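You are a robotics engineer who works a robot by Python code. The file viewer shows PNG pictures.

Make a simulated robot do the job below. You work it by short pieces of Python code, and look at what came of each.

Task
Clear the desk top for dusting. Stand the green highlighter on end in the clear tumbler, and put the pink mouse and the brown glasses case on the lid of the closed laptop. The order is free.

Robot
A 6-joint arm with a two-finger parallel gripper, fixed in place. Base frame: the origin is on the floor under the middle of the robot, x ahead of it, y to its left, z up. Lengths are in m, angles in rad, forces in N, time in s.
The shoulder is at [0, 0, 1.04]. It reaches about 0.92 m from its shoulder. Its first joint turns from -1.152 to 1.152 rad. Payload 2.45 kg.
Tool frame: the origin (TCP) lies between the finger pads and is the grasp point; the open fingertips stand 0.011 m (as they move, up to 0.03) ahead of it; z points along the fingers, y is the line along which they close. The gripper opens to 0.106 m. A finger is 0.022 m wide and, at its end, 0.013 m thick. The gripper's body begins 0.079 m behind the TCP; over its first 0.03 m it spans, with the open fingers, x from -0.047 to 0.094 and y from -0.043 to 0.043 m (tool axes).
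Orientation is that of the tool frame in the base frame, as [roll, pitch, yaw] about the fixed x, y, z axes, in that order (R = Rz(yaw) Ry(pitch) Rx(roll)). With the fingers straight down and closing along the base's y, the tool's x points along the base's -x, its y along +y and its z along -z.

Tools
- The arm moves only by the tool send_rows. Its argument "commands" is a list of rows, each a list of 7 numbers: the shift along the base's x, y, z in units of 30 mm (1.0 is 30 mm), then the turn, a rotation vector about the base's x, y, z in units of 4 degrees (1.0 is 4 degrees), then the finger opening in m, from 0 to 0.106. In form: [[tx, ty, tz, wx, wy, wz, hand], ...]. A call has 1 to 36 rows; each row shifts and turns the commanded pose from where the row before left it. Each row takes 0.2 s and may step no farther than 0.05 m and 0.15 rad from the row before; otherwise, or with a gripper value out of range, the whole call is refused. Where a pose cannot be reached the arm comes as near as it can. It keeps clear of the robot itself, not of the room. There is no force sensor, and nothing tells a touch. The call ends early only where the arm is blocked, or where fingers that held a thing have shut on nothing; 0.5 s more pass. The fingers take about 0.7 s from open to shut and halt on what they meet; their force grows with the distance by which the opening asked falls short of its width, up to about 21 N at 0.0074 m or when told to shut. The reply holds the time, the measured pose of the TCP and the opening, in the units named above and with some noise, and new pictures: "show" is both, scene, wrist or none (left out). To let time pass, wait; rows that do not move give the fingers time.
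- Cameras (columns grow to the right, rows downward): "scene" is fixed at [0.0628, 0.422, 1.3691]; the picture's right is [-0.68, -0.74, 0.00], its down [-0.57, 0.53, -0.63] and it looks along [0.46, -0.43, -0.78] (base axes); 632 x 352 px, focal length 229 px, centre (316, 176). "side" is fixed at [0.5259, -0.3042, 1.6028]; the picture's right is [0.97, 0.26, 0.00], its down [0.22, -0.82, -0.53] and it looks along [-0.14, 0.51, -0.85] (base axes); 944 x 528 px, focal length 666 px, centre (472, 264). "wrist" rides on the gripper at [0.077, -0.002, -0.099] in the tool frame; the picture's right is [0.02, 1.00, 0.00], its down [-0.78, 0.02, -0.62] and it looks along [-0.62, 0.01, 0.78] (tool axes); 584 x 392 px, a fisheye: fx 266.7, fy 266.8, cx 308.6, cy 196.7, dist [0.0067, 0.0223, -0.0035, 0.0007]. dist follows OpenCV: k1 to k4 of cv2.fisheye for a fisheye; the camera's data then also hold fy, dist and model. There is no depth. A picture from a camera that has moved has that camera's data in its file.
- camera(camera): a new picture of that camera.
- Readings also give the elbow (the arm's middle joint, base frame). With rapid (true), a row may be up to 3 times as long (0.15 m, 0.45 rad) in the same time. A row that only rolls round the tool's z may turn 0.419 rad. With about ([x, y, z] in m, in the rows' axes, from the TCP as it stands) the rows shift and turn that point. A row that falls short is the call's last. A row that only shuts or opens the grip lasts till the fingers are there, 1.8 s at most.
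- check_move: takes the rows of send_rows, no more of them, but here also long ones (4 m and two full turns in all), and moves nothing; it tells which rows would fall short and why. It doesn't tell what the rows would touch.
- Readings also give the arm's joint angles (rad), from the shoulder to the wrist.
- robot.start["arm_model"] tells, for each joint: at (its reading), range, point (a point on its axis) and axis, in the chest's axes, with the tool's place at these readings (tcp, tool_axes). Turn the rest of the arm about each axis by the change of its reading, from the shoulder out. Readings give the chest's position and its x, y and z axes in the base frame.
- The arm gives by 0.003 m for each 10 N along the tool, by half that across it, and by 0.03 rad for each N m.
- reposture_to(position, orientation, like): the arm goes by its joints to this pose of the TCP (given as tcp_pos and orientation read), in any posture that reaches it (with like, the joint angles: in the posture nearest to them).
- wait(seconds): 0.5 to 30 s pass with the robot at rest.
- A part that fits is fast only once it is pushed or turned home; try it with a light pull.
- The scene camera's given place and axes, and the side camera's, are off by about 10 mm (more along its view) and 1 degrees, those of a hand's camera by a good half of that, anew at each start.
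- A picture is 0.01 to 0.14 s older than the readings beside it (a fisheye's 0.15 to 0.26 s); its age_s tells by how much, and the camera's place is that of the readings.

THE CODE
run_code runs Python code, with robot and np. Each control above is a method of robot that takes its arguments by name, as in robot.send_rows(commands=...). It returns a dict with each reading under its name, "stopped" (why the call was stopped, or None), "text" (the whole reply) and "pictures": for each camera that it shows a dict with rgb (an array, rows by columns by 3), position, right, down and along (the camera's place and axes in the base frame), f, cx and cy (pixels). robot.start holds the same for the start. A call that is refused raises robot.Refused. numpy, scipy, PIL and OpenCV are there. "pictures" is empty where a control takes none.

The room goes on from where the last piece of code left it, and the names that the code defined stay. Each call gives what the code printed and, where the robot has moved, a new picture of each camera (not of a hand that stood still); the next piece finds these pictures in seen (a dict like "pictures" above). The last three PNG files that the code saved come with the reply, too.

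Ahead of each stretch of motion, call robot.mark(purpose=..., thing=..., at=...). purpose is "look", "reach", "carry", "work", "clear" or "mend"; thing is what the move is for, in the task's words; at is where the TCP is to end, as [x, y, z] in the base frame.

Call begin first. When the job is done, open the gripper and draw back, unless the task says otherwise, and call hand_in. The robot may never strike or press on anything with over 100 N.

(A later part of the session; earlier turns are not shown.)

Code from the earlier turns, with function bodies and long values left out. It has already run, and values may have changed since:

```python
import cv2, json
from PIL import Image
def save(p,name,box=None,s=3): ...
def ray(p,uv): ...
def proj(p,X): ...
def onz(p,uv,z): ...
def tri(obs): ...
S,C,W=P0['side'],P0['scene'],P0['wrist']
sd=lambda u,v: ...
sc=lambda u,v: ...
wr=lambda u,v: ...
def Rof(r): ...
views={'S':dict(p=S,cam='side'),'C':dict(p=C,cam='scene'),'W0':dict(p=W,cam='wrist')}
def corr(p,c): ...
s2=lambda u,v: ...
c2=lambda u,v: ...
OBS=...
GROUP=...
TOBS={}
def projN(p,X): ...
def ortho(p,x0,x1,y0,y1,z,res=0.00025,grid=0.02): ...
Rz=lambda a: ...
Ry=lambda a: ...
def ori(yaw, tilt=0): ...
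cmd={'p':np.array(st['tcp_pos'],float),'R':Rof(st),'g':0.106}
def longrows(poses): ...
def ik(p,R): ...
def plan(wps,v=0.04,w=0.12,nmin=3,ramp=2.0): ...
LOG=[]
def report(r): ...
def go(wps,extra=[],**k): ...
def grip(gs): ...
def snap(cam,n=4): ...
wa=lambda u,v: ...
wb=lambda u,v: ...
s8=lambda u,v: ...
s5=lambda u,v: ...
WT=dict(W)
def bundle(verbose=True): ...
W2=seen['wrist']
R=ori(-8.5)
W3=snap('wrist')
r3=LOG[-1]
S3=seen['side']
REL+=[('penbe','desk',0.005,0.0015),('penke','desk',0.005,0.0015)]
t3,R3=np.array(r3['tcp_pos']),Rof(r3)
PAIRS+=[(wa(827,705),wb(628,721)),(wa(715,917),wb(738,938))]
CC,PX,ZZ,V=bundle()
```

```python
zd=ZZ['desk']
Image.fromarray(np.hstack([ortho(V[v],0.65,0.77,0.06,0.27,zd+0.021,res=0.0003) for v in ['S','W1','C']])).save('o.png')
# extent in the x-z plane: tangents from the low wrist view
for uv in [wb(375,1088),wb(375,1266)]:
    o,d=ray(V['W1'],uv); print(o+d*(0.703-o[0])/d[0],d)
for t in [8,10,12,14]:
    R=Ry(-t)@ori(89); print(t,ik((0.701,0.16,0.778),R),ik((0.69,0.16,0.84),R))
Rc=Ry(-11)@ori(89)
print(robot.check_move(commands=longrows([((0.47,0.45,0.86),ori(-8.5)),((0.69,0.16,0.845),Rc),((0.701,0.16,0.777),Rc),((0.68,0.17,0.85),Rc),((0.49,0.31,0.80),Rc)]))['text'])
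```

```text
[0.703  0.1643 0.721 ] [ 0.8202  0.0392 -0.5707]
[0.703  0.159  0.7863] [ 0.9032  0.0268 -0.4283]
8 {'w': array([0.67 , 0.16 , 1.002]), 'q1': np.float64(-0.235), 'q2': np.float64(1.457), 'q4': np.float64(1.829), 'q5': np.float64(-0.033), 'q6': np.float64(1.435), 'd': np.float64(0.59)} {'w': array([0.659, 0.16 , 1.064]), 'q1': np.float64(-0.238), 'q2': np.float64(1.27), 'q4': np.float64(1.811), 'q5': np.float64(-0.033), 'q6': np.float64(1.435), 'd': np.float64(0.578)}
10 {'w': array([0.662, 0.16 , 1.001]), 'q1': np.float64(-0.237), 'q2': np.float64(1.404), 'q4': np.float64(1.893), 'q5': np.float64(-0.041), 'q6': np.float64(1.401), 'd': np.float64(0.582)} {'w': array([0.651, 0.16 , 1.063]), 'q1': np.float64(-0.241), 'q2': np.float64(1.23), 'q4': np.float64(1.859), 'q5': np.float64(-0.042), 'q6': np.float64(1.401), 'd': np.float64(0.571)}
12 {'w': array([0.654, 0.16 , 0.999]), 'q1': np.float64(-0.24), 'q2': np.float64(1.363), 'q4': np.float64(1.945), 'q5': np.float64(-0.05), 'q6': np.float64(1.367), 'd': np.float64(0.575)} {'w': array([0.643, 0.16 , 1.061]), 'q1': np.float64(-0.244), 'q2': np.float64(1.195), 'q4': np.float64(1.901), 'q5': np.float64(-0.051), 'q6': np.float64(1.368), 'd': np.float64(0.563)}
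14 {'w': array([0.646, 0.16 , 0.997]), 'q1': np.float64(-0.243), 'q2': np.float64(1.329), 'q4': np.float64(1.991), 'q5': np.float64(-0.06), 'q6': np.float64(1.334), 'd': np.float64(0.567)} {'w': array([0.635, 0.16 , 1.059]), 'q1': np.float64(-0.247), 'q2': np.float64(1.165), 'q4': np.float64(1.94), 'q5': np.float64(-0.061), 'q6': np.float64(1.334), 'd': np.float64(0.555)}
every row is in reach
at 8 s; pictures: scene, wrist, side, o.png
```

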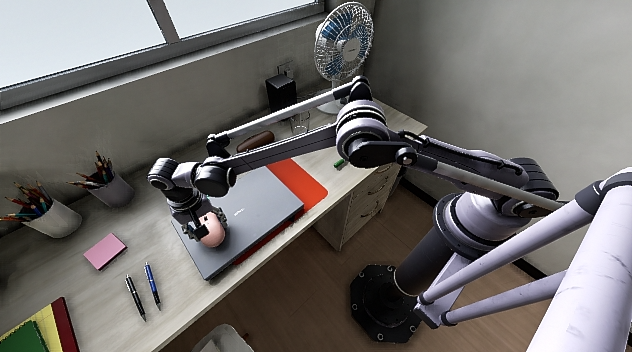

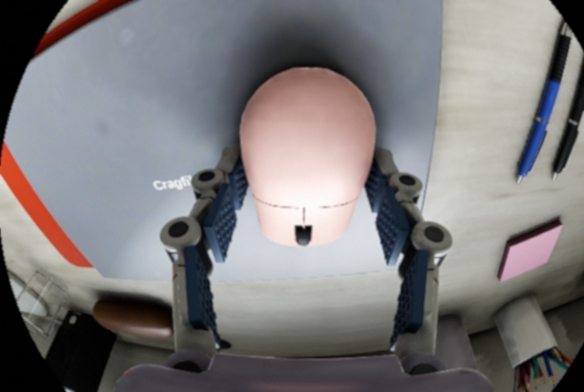

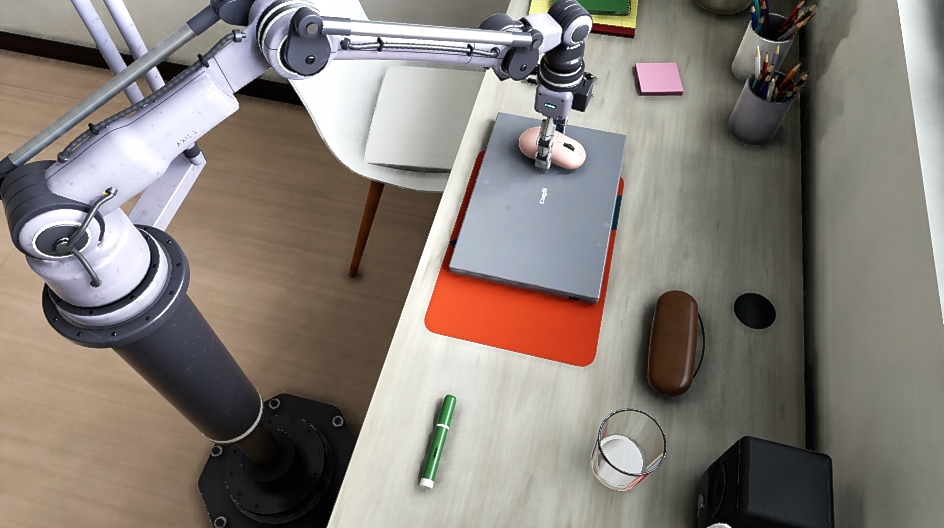

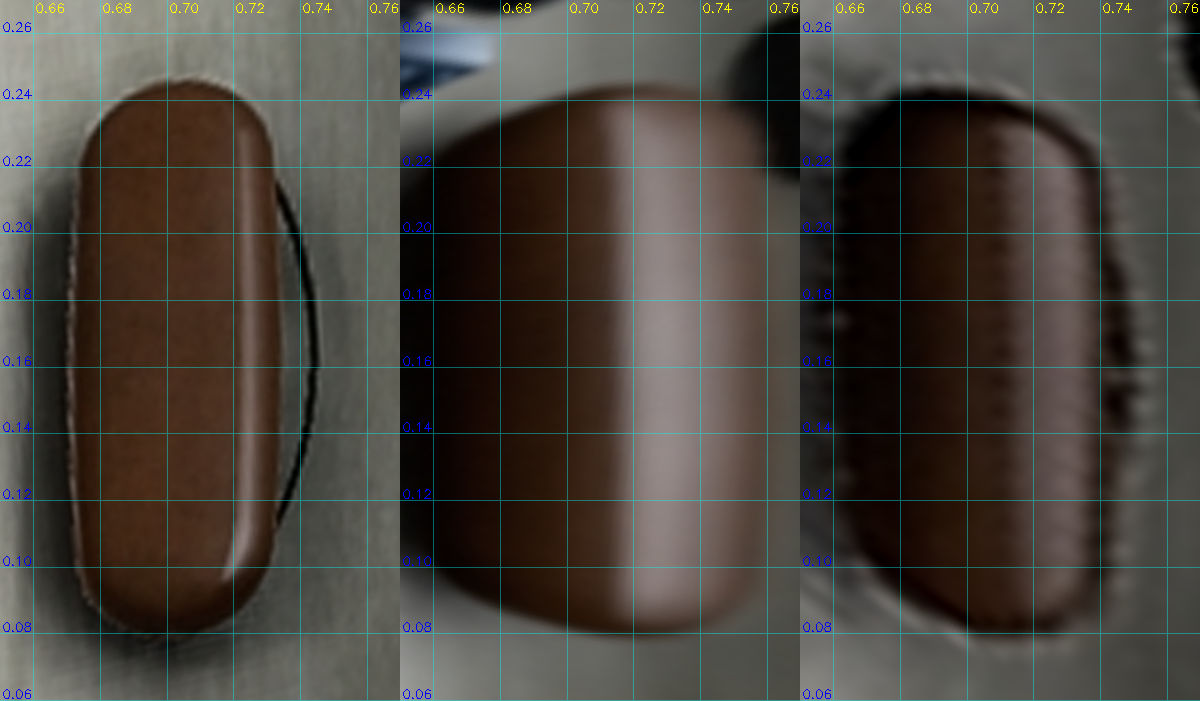

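```python
robot.mark(purpose='clear',thing='pink mouse',at=[0.47,0.455,0.7965])
grip([0.085])
Rc=Ry(-10)@ori(89.5)
robot.mark(purpose='reach',thing='brown glasses case',at=[0.690,0.162,0.83])
r=go([((0.471,0.452,0.84),ori(-8.5),0.088,0.028),((0.50,0.40,0.875),ori(8),0.092),((0.655,0.20,0.872),Ry(-8)@ori(78),0.098),((0.690,0.162,0.83),Rc,0.098,0.03)],v=0.042,w=0.13)
```

```text
t 8.8 tcp [0.4696, 0.4542, 0.7962] cmd [0.47   0.455  0.7965] rot err [0.0027 0.0006 0.0038] w 0.0849 stopped None [-0.768, 1.223, 0.0, 2.019, 0.002, 1.569, 0.915]
18 rows
t 12.9 tcp [0.6894, 0.1602, 0.8296] cmd [0.69  0.162 0.83 ] rot err [ 0.0005 -0.0021 -0.0036] w 0.0983 stopped None [-0.243, 1.243, 0.0, 1.881, -0.045, 1.4, -1.312]
at 13 s; pictures: scene, wrist, side
```

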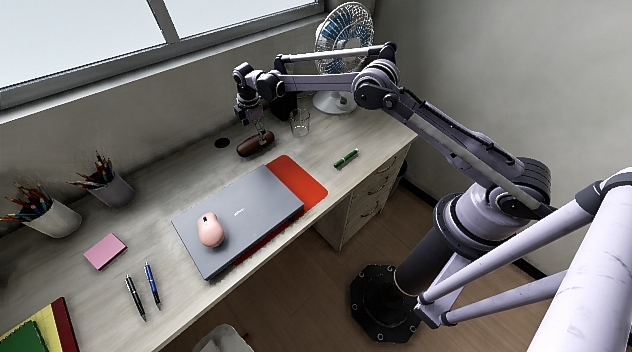

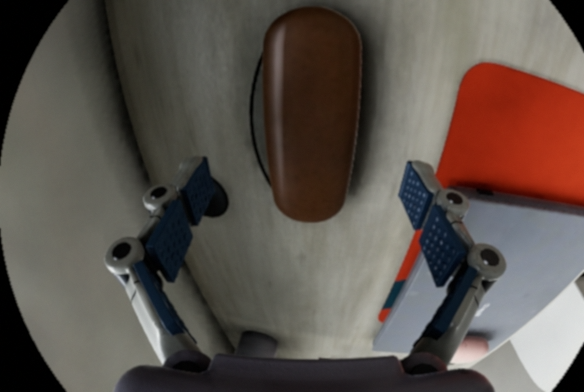

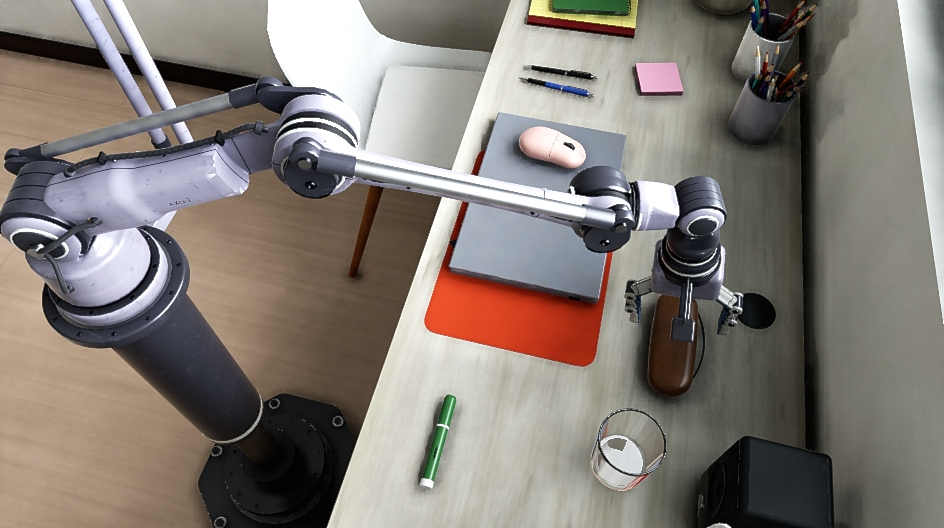

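```python
W4=snap('wrist',3); r4=LOG[-1]; w4=corr(W4,CC['wrist'])
Image.fromarray(np.hstack([ortho(v,0.65,0.77,0.06,0.27,zd+0.021,res=0.0003) for v in [V['S'],w4]])).save('o.png')
save(W4,'wrist.png',(150,0,584,392),3)
print(tri([(V['S'],sd(1134,395)),(w4,(252,125))]))
print(proj(w4,PX['lap++']),proj(w4,PX['grommet']))
```

```text
(array([0.7373, 0.1573, 0.7731]), [array([-2.4,  2.7]), array([-4. ,  6.2])])
[369.7582 350.6826] [199.7343 196.9483]
at 13 s; pictures: o.png, wrist.png
```

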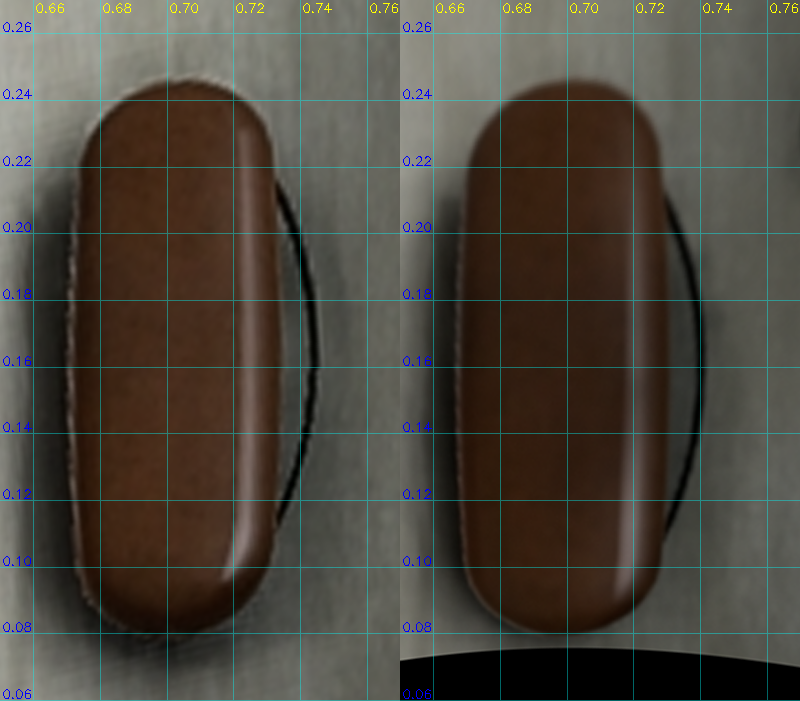

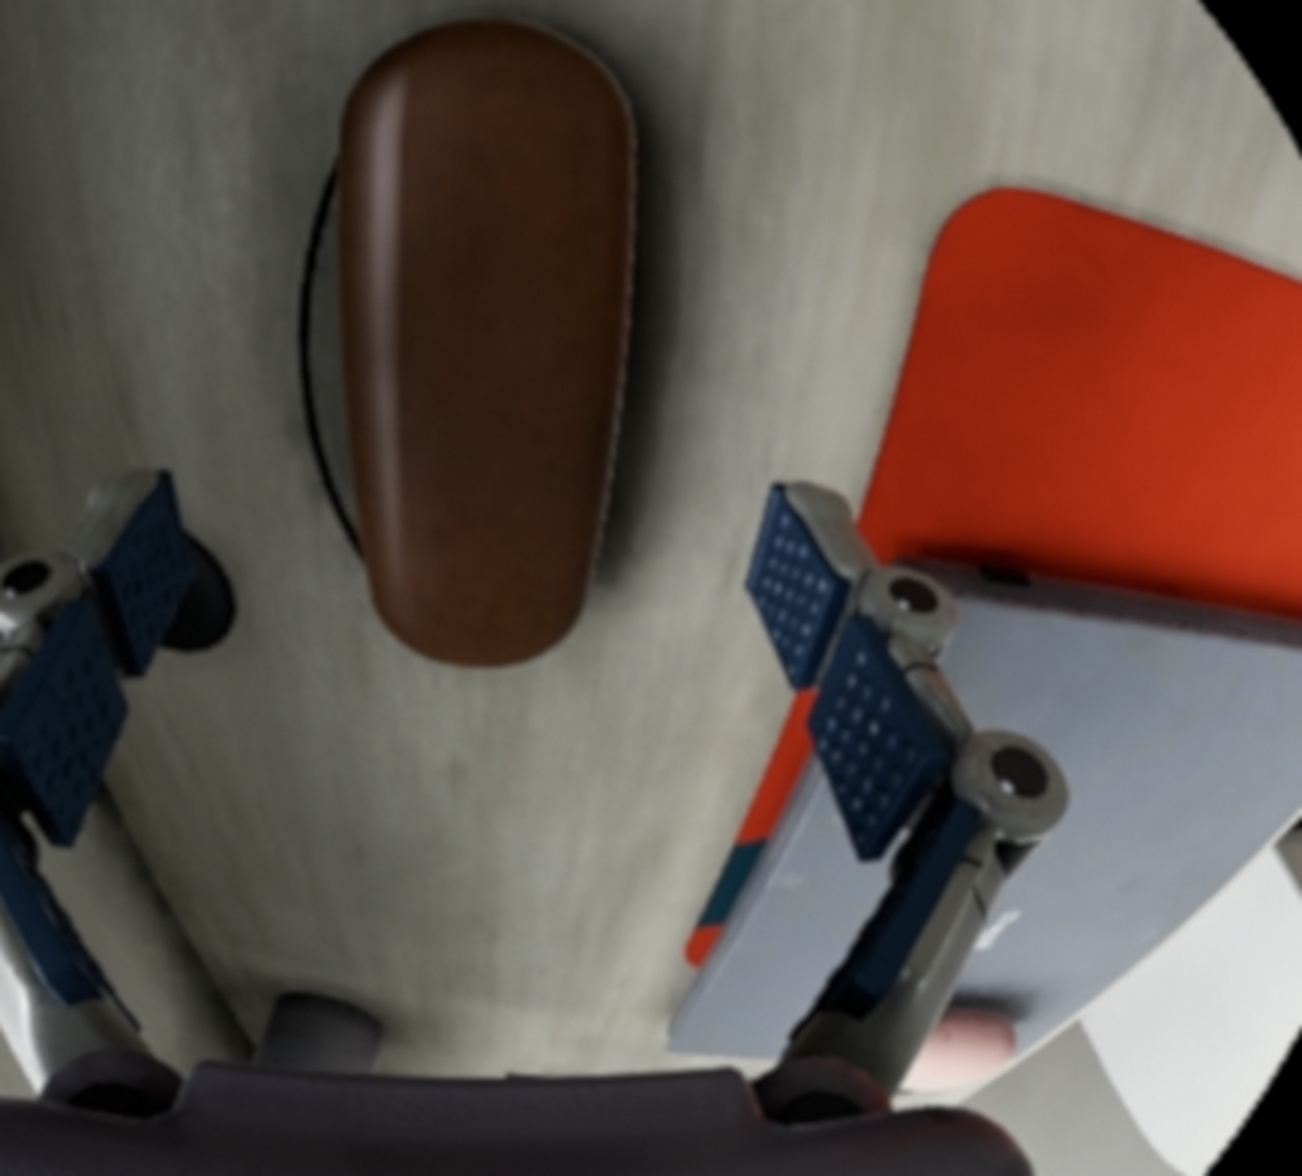

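```python
robot.mark(purpose='reach',thing='brown glasses case',at=[0.698,0.1635,0.7765])
r=go([((0.698,0.1635,0.7765),Rc,0.095)],v=0.02,extra=[0.04,0.04])
```

```text
7 rows
t 15.0 tcp [0.6983, 0.1627, 0.7772] cmd [0.698  0.1635 0.7765] rot err [ 0.0005 -0.0021 -0.0036] w 0.0706 stopped None [-0.243, 1.398, 0.0, 1.908, -0.044, 1.401, -1.312]
at 15 s; pictures: scene, wrist, side
```

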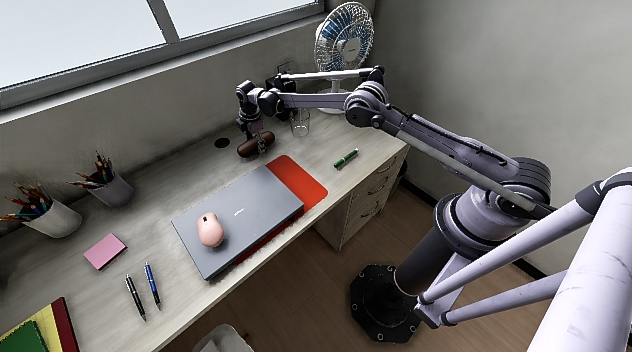

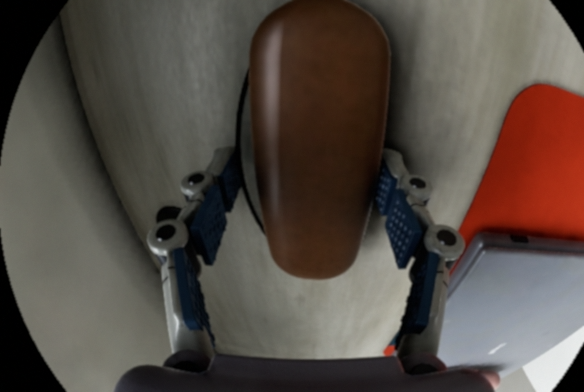

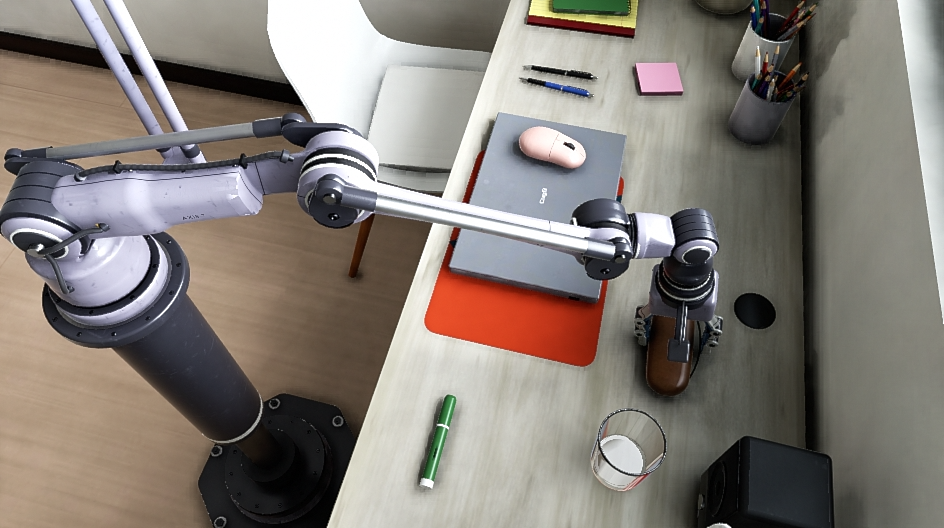

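```python
W5=snap('wrist',6); S5=snap('side',4); r5=LOG[-1]; w5=corr(W5,CC['wrist']); wt=corr(WT,CC['wrist'])
def gam(p,g=0.55):
    q=dict(p); q['rgb']=255*(np.array(p['rgb'],float)/255)**g; return q
def over(p,cam,box,s,pts,name):
    im=np.array(Image.fromarray(np.array(p['rgb']).astype(np.uint8)).crop(box).resize((int((box[2]-box[0])*s),int((box[3]-box[1])*s)),Image.BICUBIC))
    for X in pts:
        uv=(proj(cam,X)-box[:2])*s; cv2.circle(im,(int(uv[0]),int(uv[1])),2,(255,0,0),-1)
    Image.fromarray(im).save(name)
over(gam(W5),wt,(180,60,440,270),5.5,[[a*0.011,b*0.0353,z] for a in(-1,0,1) for b in(-1,1) for z in (0.025,0.02,0.015,0.01,0.005,0)],'wrist.png')
save(gam(S5),'side.png',(620,290,740,400),10)
```

```text
at 15 s; pictures: wrist.png, side.png
```

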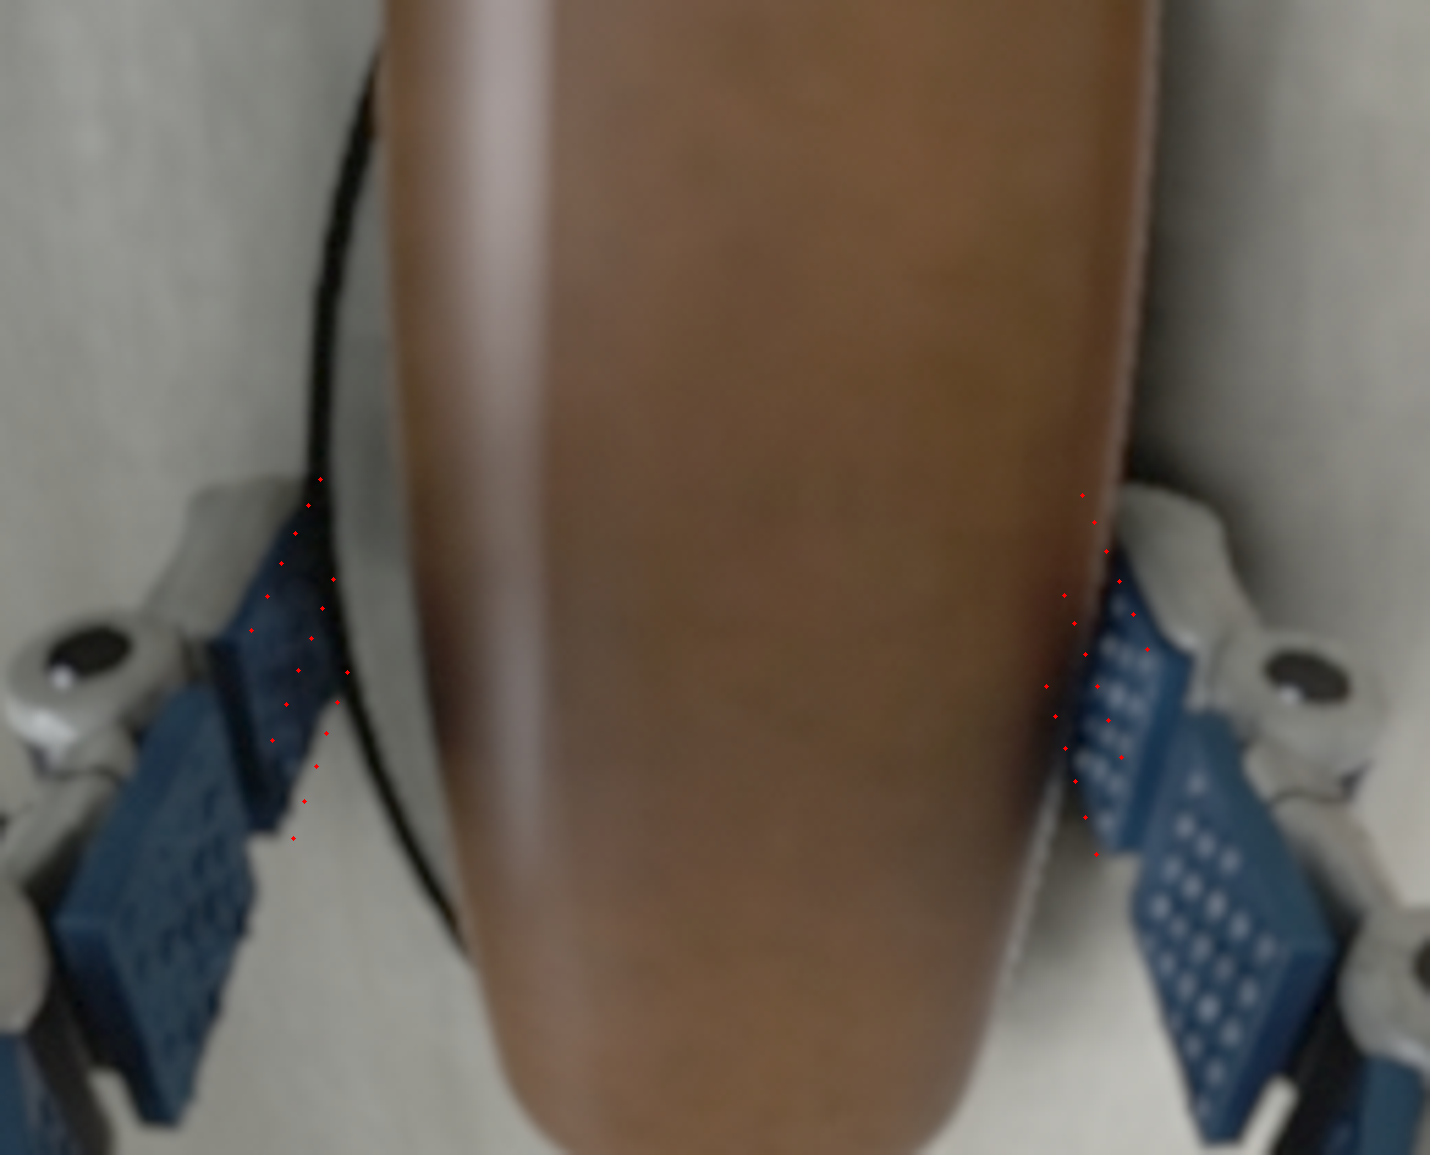

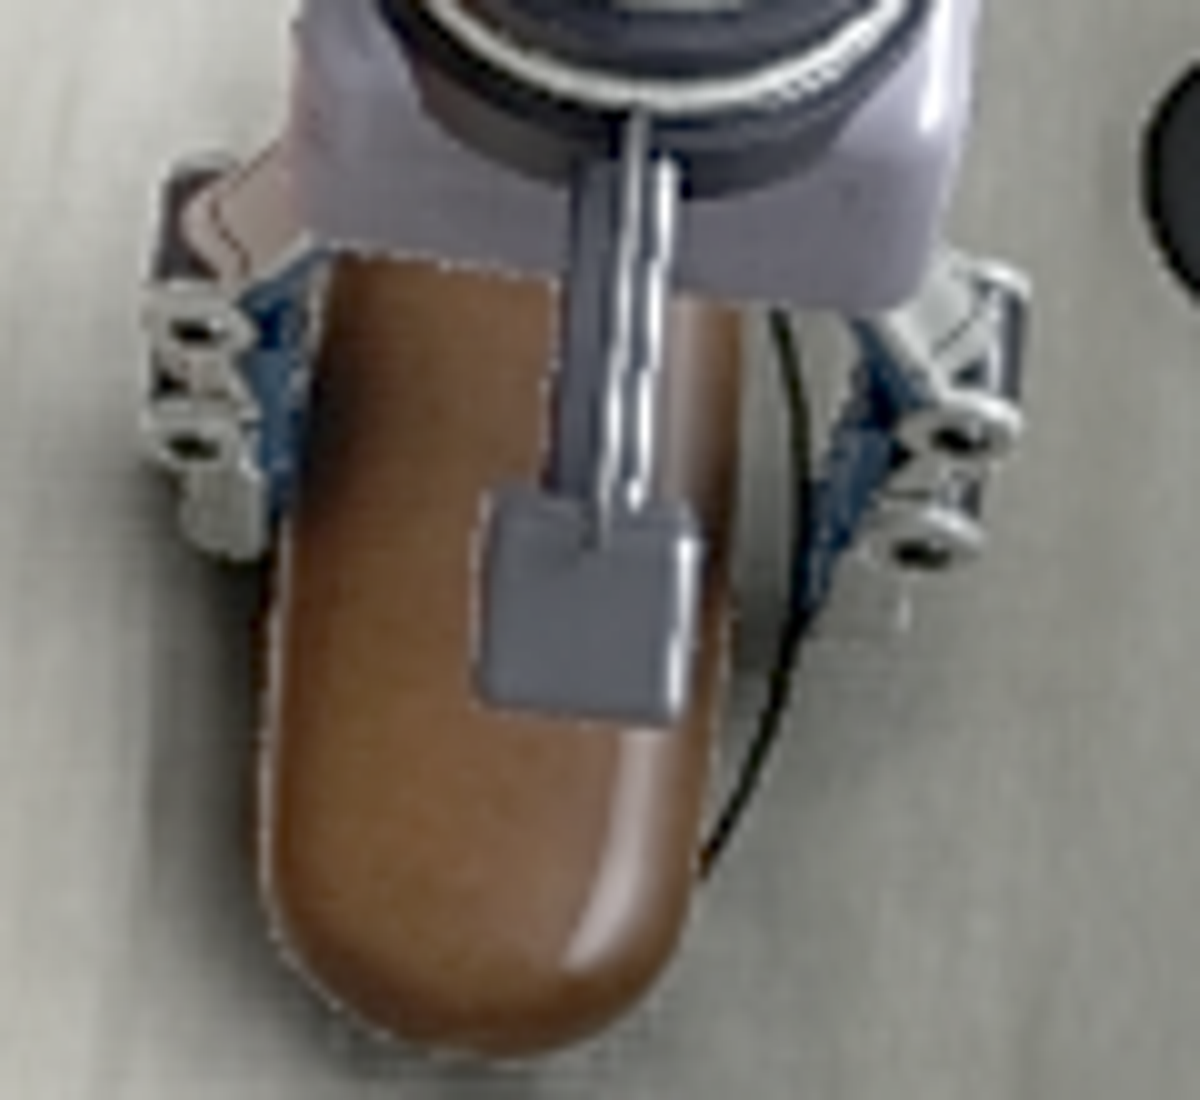

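```python
Rc=Ry(-9)@ori(89.5)
print(ik((0.698,0.1635,0.772),Rc))
robot.mark(purpose='mend',thing='brown glasses case',at=[0.698,0.1635,0.772])
cmd['g']=0.08
rows,poses=plan([((0.698,0.1635,0.772),Rc,0.08)],nmin=2,ramp=1)
rows=[[0,0,0,0,0,0,0.08]]+rows+[[0,0,0,0,0,0,0.08],[0,0,0,0,0,0,0.04],[0,0,0,0,0,0,0.04]]
r=robot.send_rows(commands=rows); cmd.update(p=poses[-1][0],R=poses[-1][1],g=0.04); report(r)
W6=snap('wrist',4)
over(gam(W6),wt,(180,60,440,270),5.5,[[a*0.011,b*0.0353,z] for a in(-1,0,1) for b in(-1,1) for z in (0.025,0.02,0.015,0.01,0.005,0)],'wrist.png')
```

```text
{'w': array([0.663, 0.164, 0.995]), 'q1': np.float64(-0.242), 'q2': np.float64(1.427), 'q4': np.float64(1.887), 'q5': np.float64(-0.038), 'q6': np.float64(1.418), 'd': np.float64(0.584)}
t 16.9 tcp [0.6975, 0.1625, 0.7715] cmd [0.698  0.1635 0.772 ] rot err [-0.0003  0.0025 -0.0046] w 0.0701 stopped None [-0.241, 1.435, 0.0, 1.88, -0.038, 1.422, -1.316]
at 17 s; pictures: scene, wrist, side, wrist.png
```

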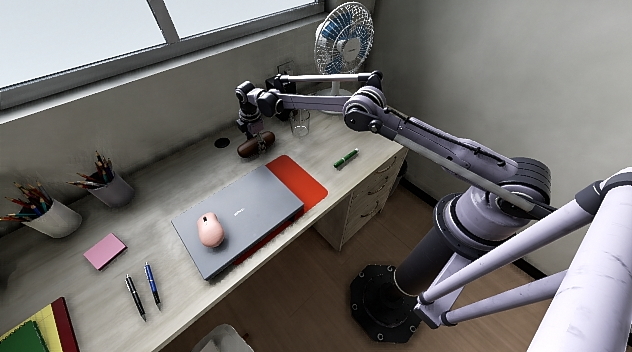

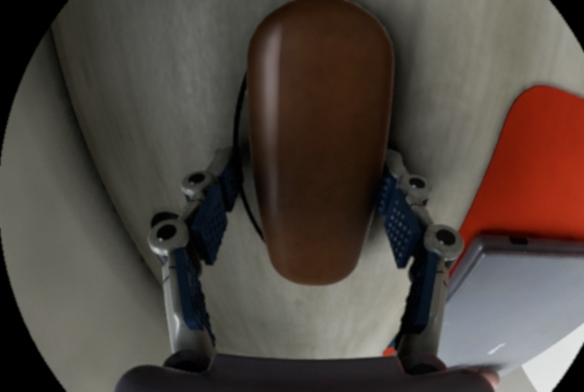

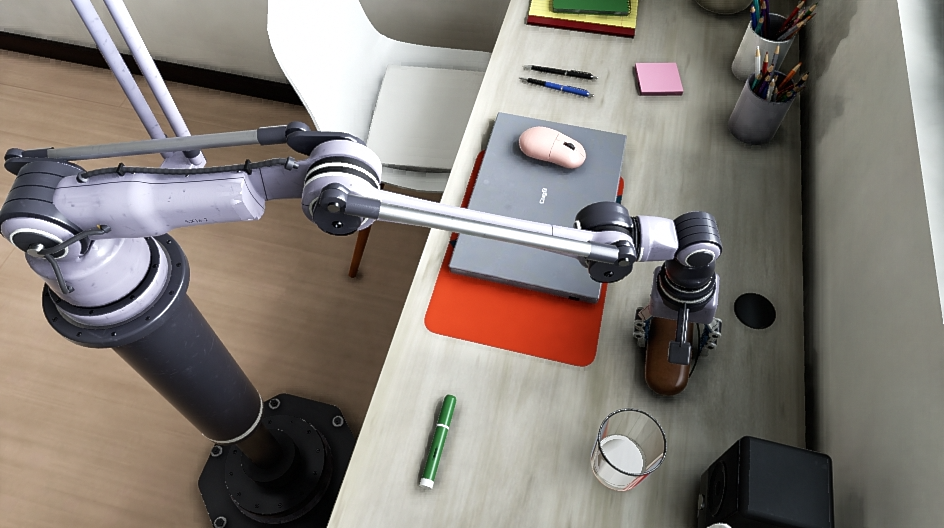

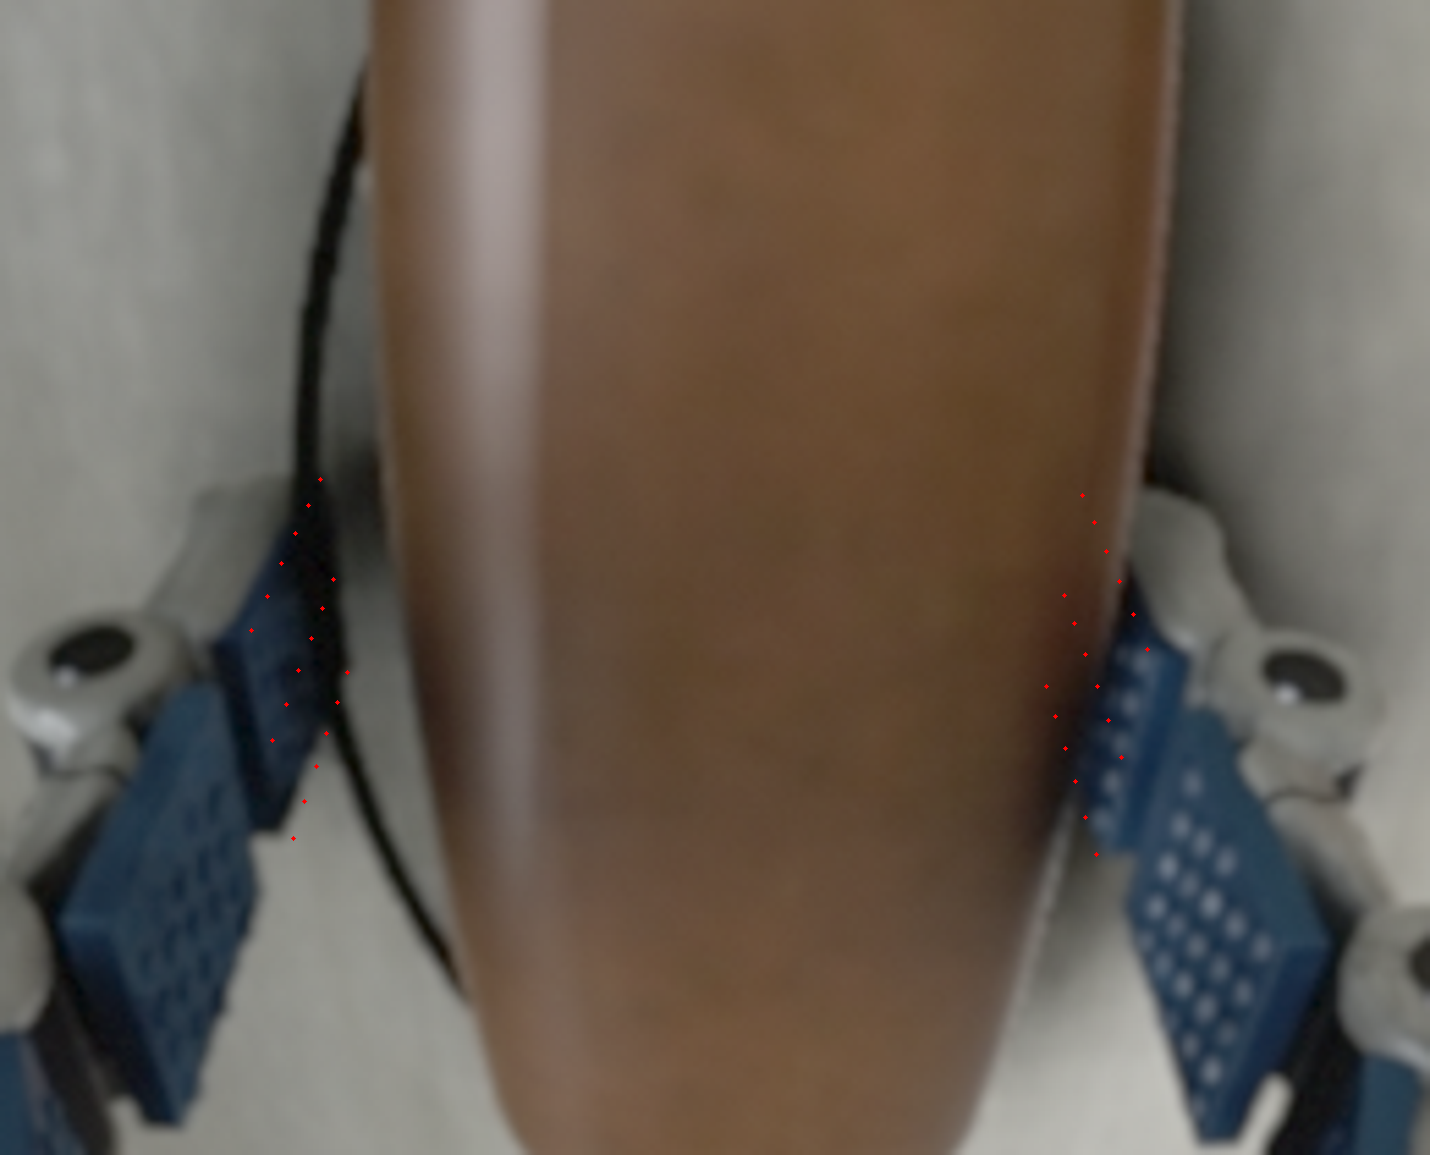

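```python
robot.mark(purpose='carry',thing='brown glasses case',at=[0.49,0.311,0.795])
r=go([((0.693,0.165,0.808),Rc,0.04,0.02),((0.655,0.19,0.842),Rc,0.04),((0.525,0.287,0.844),Rc,0.04),((0.492,0.310,0.82),Rc,0.04,0.028),((0.49,0.311,0.795),Rc,0.04,0.012)],v=0.036)
```

```text
14 rows
t 18.8 tcp [0.5606, 0.2602, 0.8441] cmd [0.49  0.311 0.795] rot err [-0.0034 -0.0025 -0.0036] w 0.0397 stopped stopped in row 8: the held thing left the tool; the commanded pose is now the measured one [-0.463, 0.922, 0.0, 2.169, -0.075, 1.431, -1.091]
at 19 s; pictures: scene, wrist, side
```

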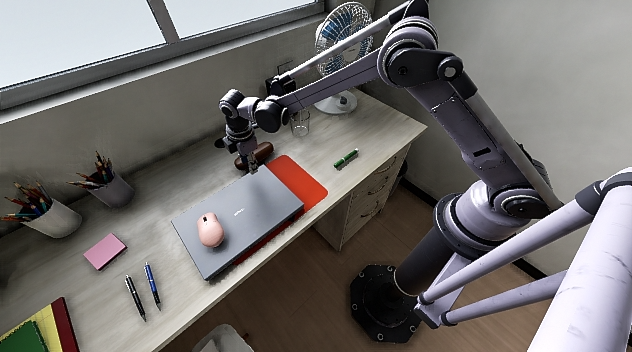

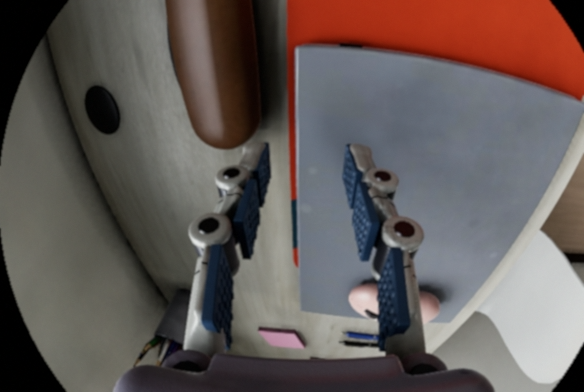

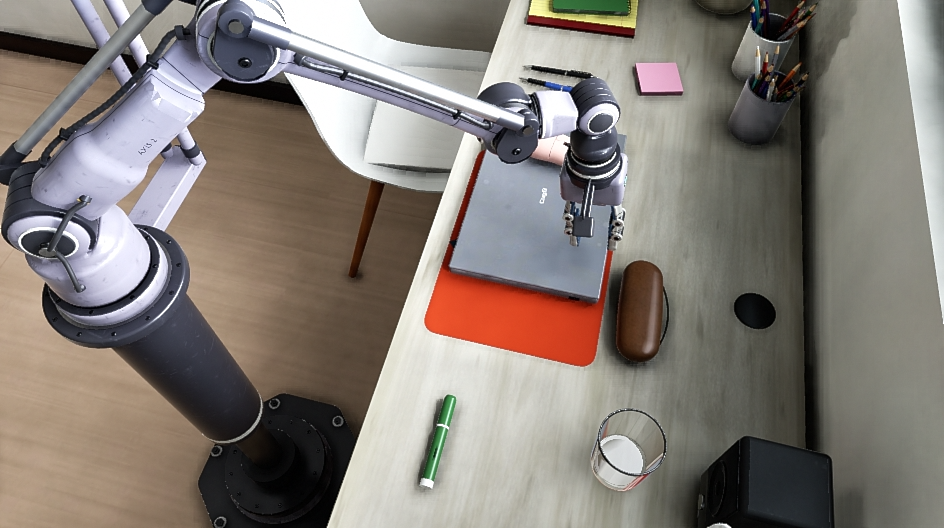

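```python
r7=LOG[-1]; cmd.update(p=np.array(r7['tcp_pos'],float),R=Rof(r7),g=0.04)
W7=snap('wrist',6); S7=snap('side',4); C7=snap('scene',4); w7=corr(W7,CC['wrist'])
Image.fromarray(np.hstack([ortho(gam(v),0.59,0.72,0.10,0.31,zd+0.021,res=0.0003) for v in [corr(S7,CC['side']),w7,corr(C7,CC['scene'])]])).save('o.png')
save(gam(W7,0.7),'wrist.png',(60,0,420,340),4)
save(gam(C),'scene.png',(225,120,285,170),20)
```

```text
at 19 s; pictures: o.png, wrist.png, scene.png
```

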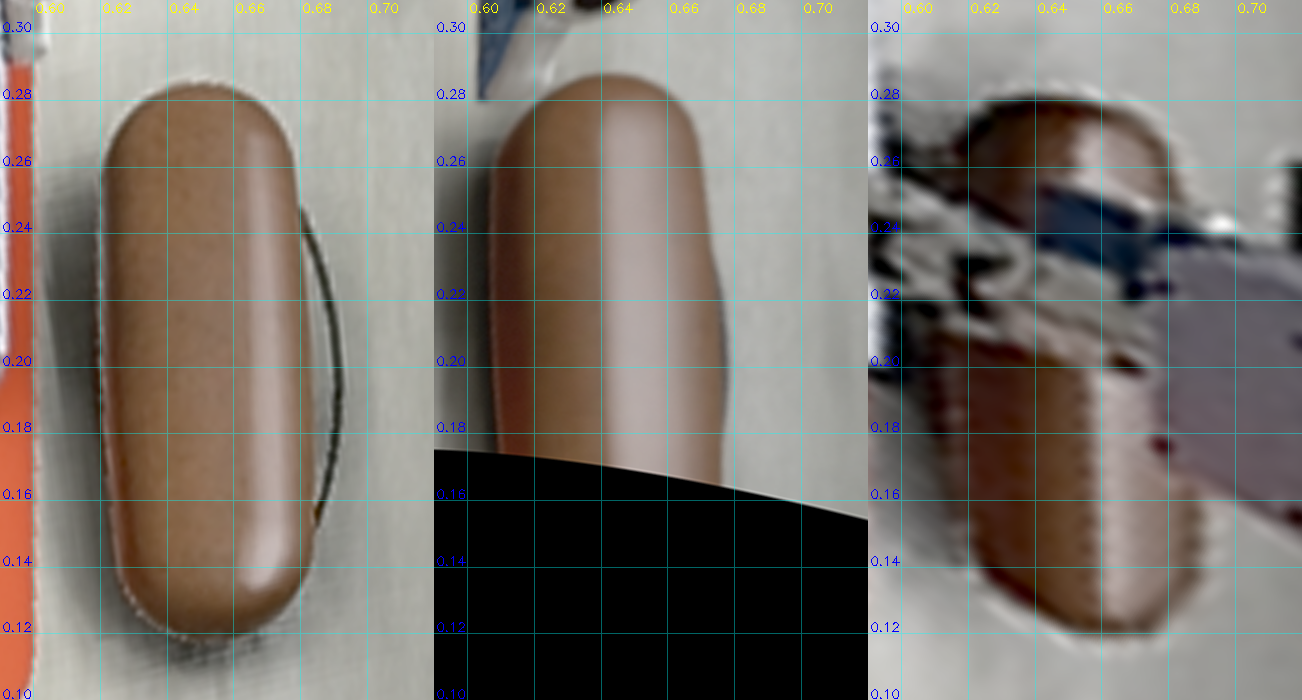

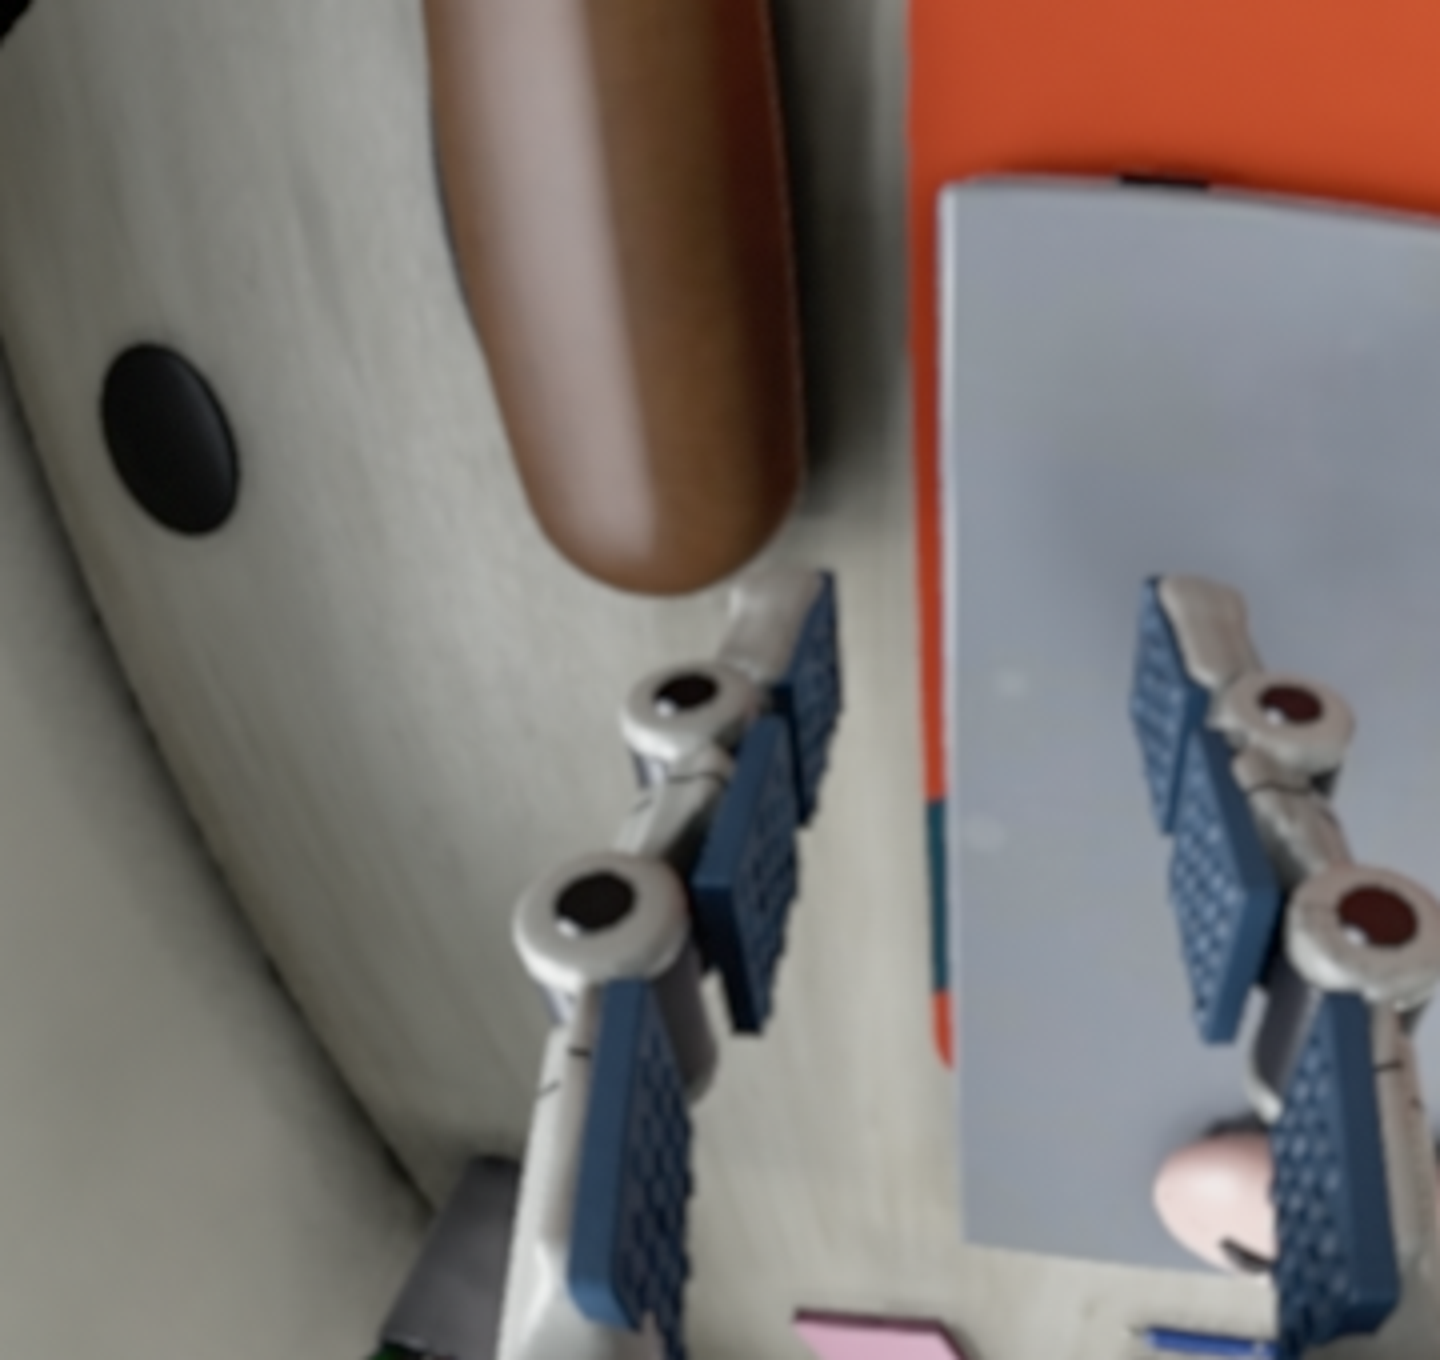

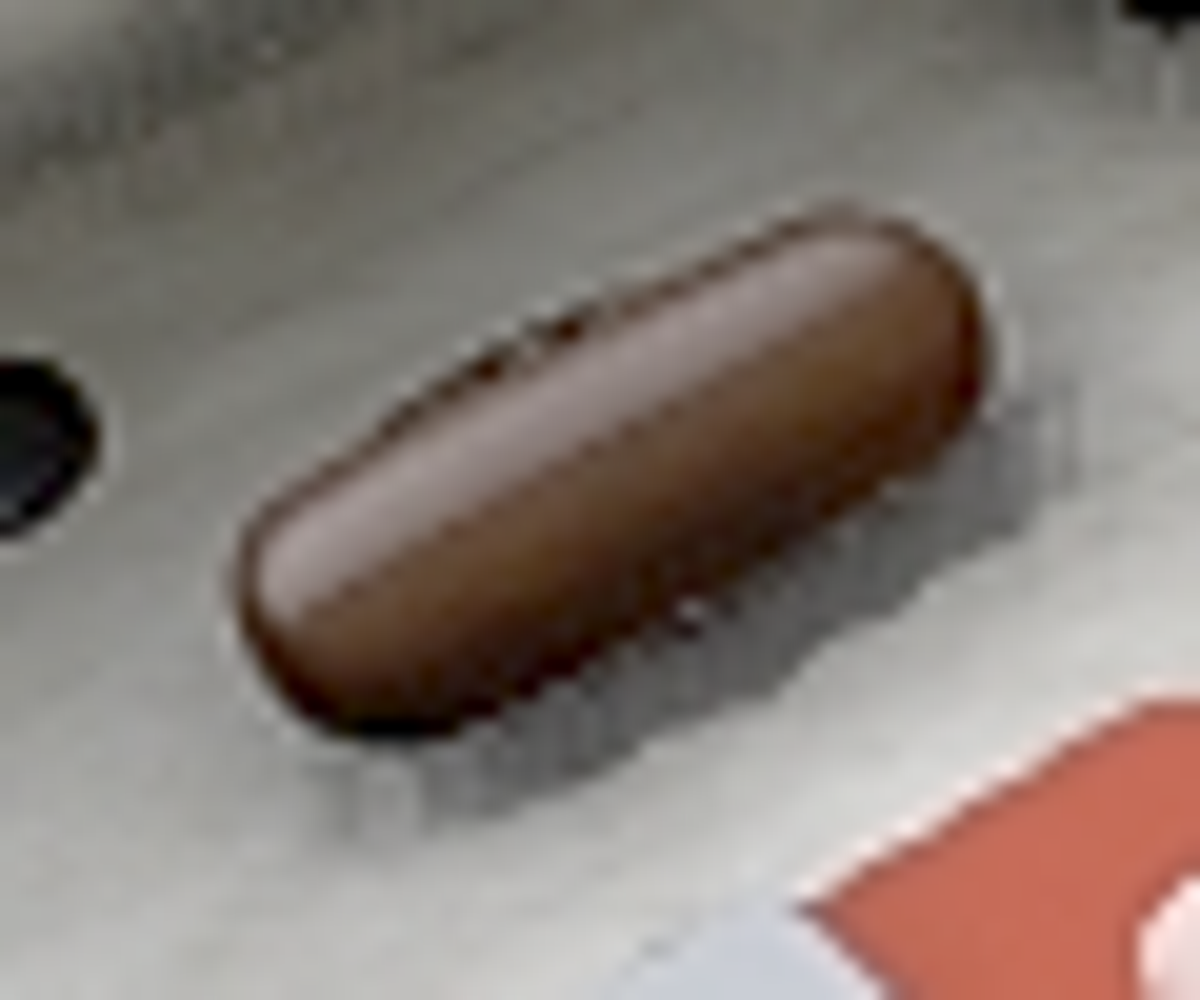

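```python
w7c=lambda u,v:(60+u/4,v/4); w4c=lambda u,v:(150+u/3,v/3)
for n,uv in {'lap+-':w7c(942,186),'lap++':w7c(965,1241),'grommet':w7c(170,439)}.items(): print(n,proj(w7,PX[n])-uv,onz(w7,uv,PX[n][2])-PX[n])
print(W7['position'],cmd['p']+cmd['R']@WT['position'])
rr=robot.camera(camera='wrist'); print(rr['text'], rr.keys())
print(robot.check_move(commands=[[0,0,0,0,0,0,0.04]]).keys())
import matplotlib; matplotlib.use('Agg'); import matplotlib.pyplot as plt
fig,ax=plt.subplots(6,1,figsize=(12,14))
vs={'S':V['S'],'C':V['C'],'W0':V['W0'],'W1':V['W1'],'W3':V['W3'],'W4':w4}
xs=np.arange(0.62,0.79,0.0005)
for a,(n,v) in zip(ax,vs.items()):
    X=np.stack(list(np.meshgrid(xs,np.linspace(0.155,0.17,10)))+[np.full((10,len(xs)),0.759)],-1); uv=(projN(v,X)-0.5).astype(np.float32)
    pr=cv2.remap(np.array(v['rgb']).astype(np.float32),uv[...,0],uv[...,1],cv2.INTER_LINEAR).mean(0)
    for c,k in enumerate('rgb'): a.plot(xs,pr[:,c],k)
    a.set_title(n+' '+str(v['position'])); a.set_xticks(np.arange(0.62,0.79,0.01)); a.grid()
plt.tight_layout(); plt.savefig('o.png',dpi=90); plt.close()
```

```text
lap+- [-14.9988  -5.3121] [-0.0098  0.0035  0.    ]
lap++ [-7.9406 -2.6591] [-0.0114  0.0045  0.    ]
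grommet [-7.7659 -1.3722] [-0.0136  0.0026  0.    ]
[0.5456 0.1836 0.9425] [0.5471 0.1842 0.9424]
taken dict_keys(['stopped', 'text', 'taken', 'pictures'])
dict_keys(['stopped', 'text', 'every row is in reach', 'pictures'])
Traceback (most recent call last):
  File "code20", line 7, in <module>
    import matplotlib; matplotlib.use('Agg'); import matplotlib.pyplot as plt
    ^^^^^^^^^^^^^^^^^
ModuleNotFoundError: No module named 'matplotlib'
at 19 s; pictures: scene, wrist, side
```

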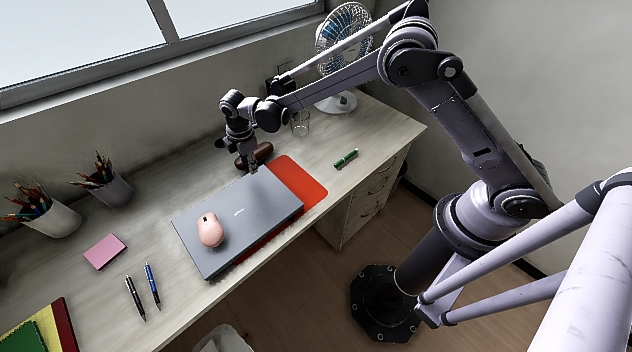

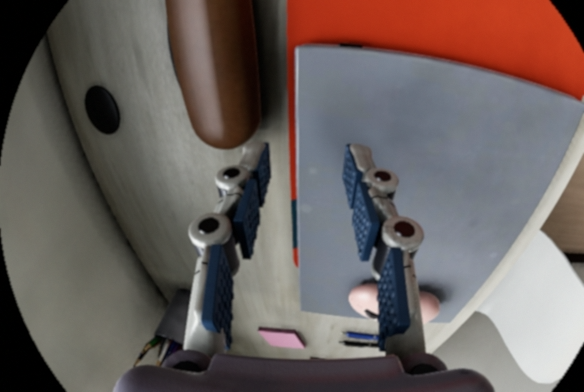

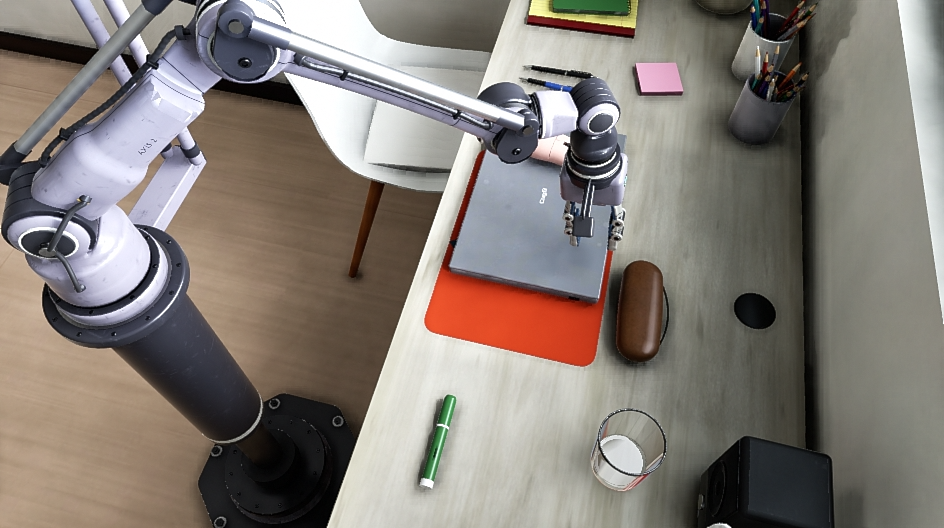

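```python
vs={'S':V['S'],'C':V['C'],'W0':V['W0'],'W1':V['W1'],'W3':V['W3'],'W4':w4}
Image.fromarray(np.vstack([ortho(gam(v),0.62,0.80,0.148,0.178,0.759,res=0.00015,grid=0.01) for v in vs.values()])).save('o.png')
for n,v in vs.items(): print(n,v['position'])
```

```text
S [ 0.5262 -0.2988  1.6021]
C [0.0581 0.4258 1.364 ]
W0 [0.1325 0.2343 1.1004]
W1 [0.4083 0.1502 0.9261]
W3 [0.3956 0.4657 0.8919]
W4 [0.6712 0.0851 0.9223]
at 19 s; pictures: o.png
```

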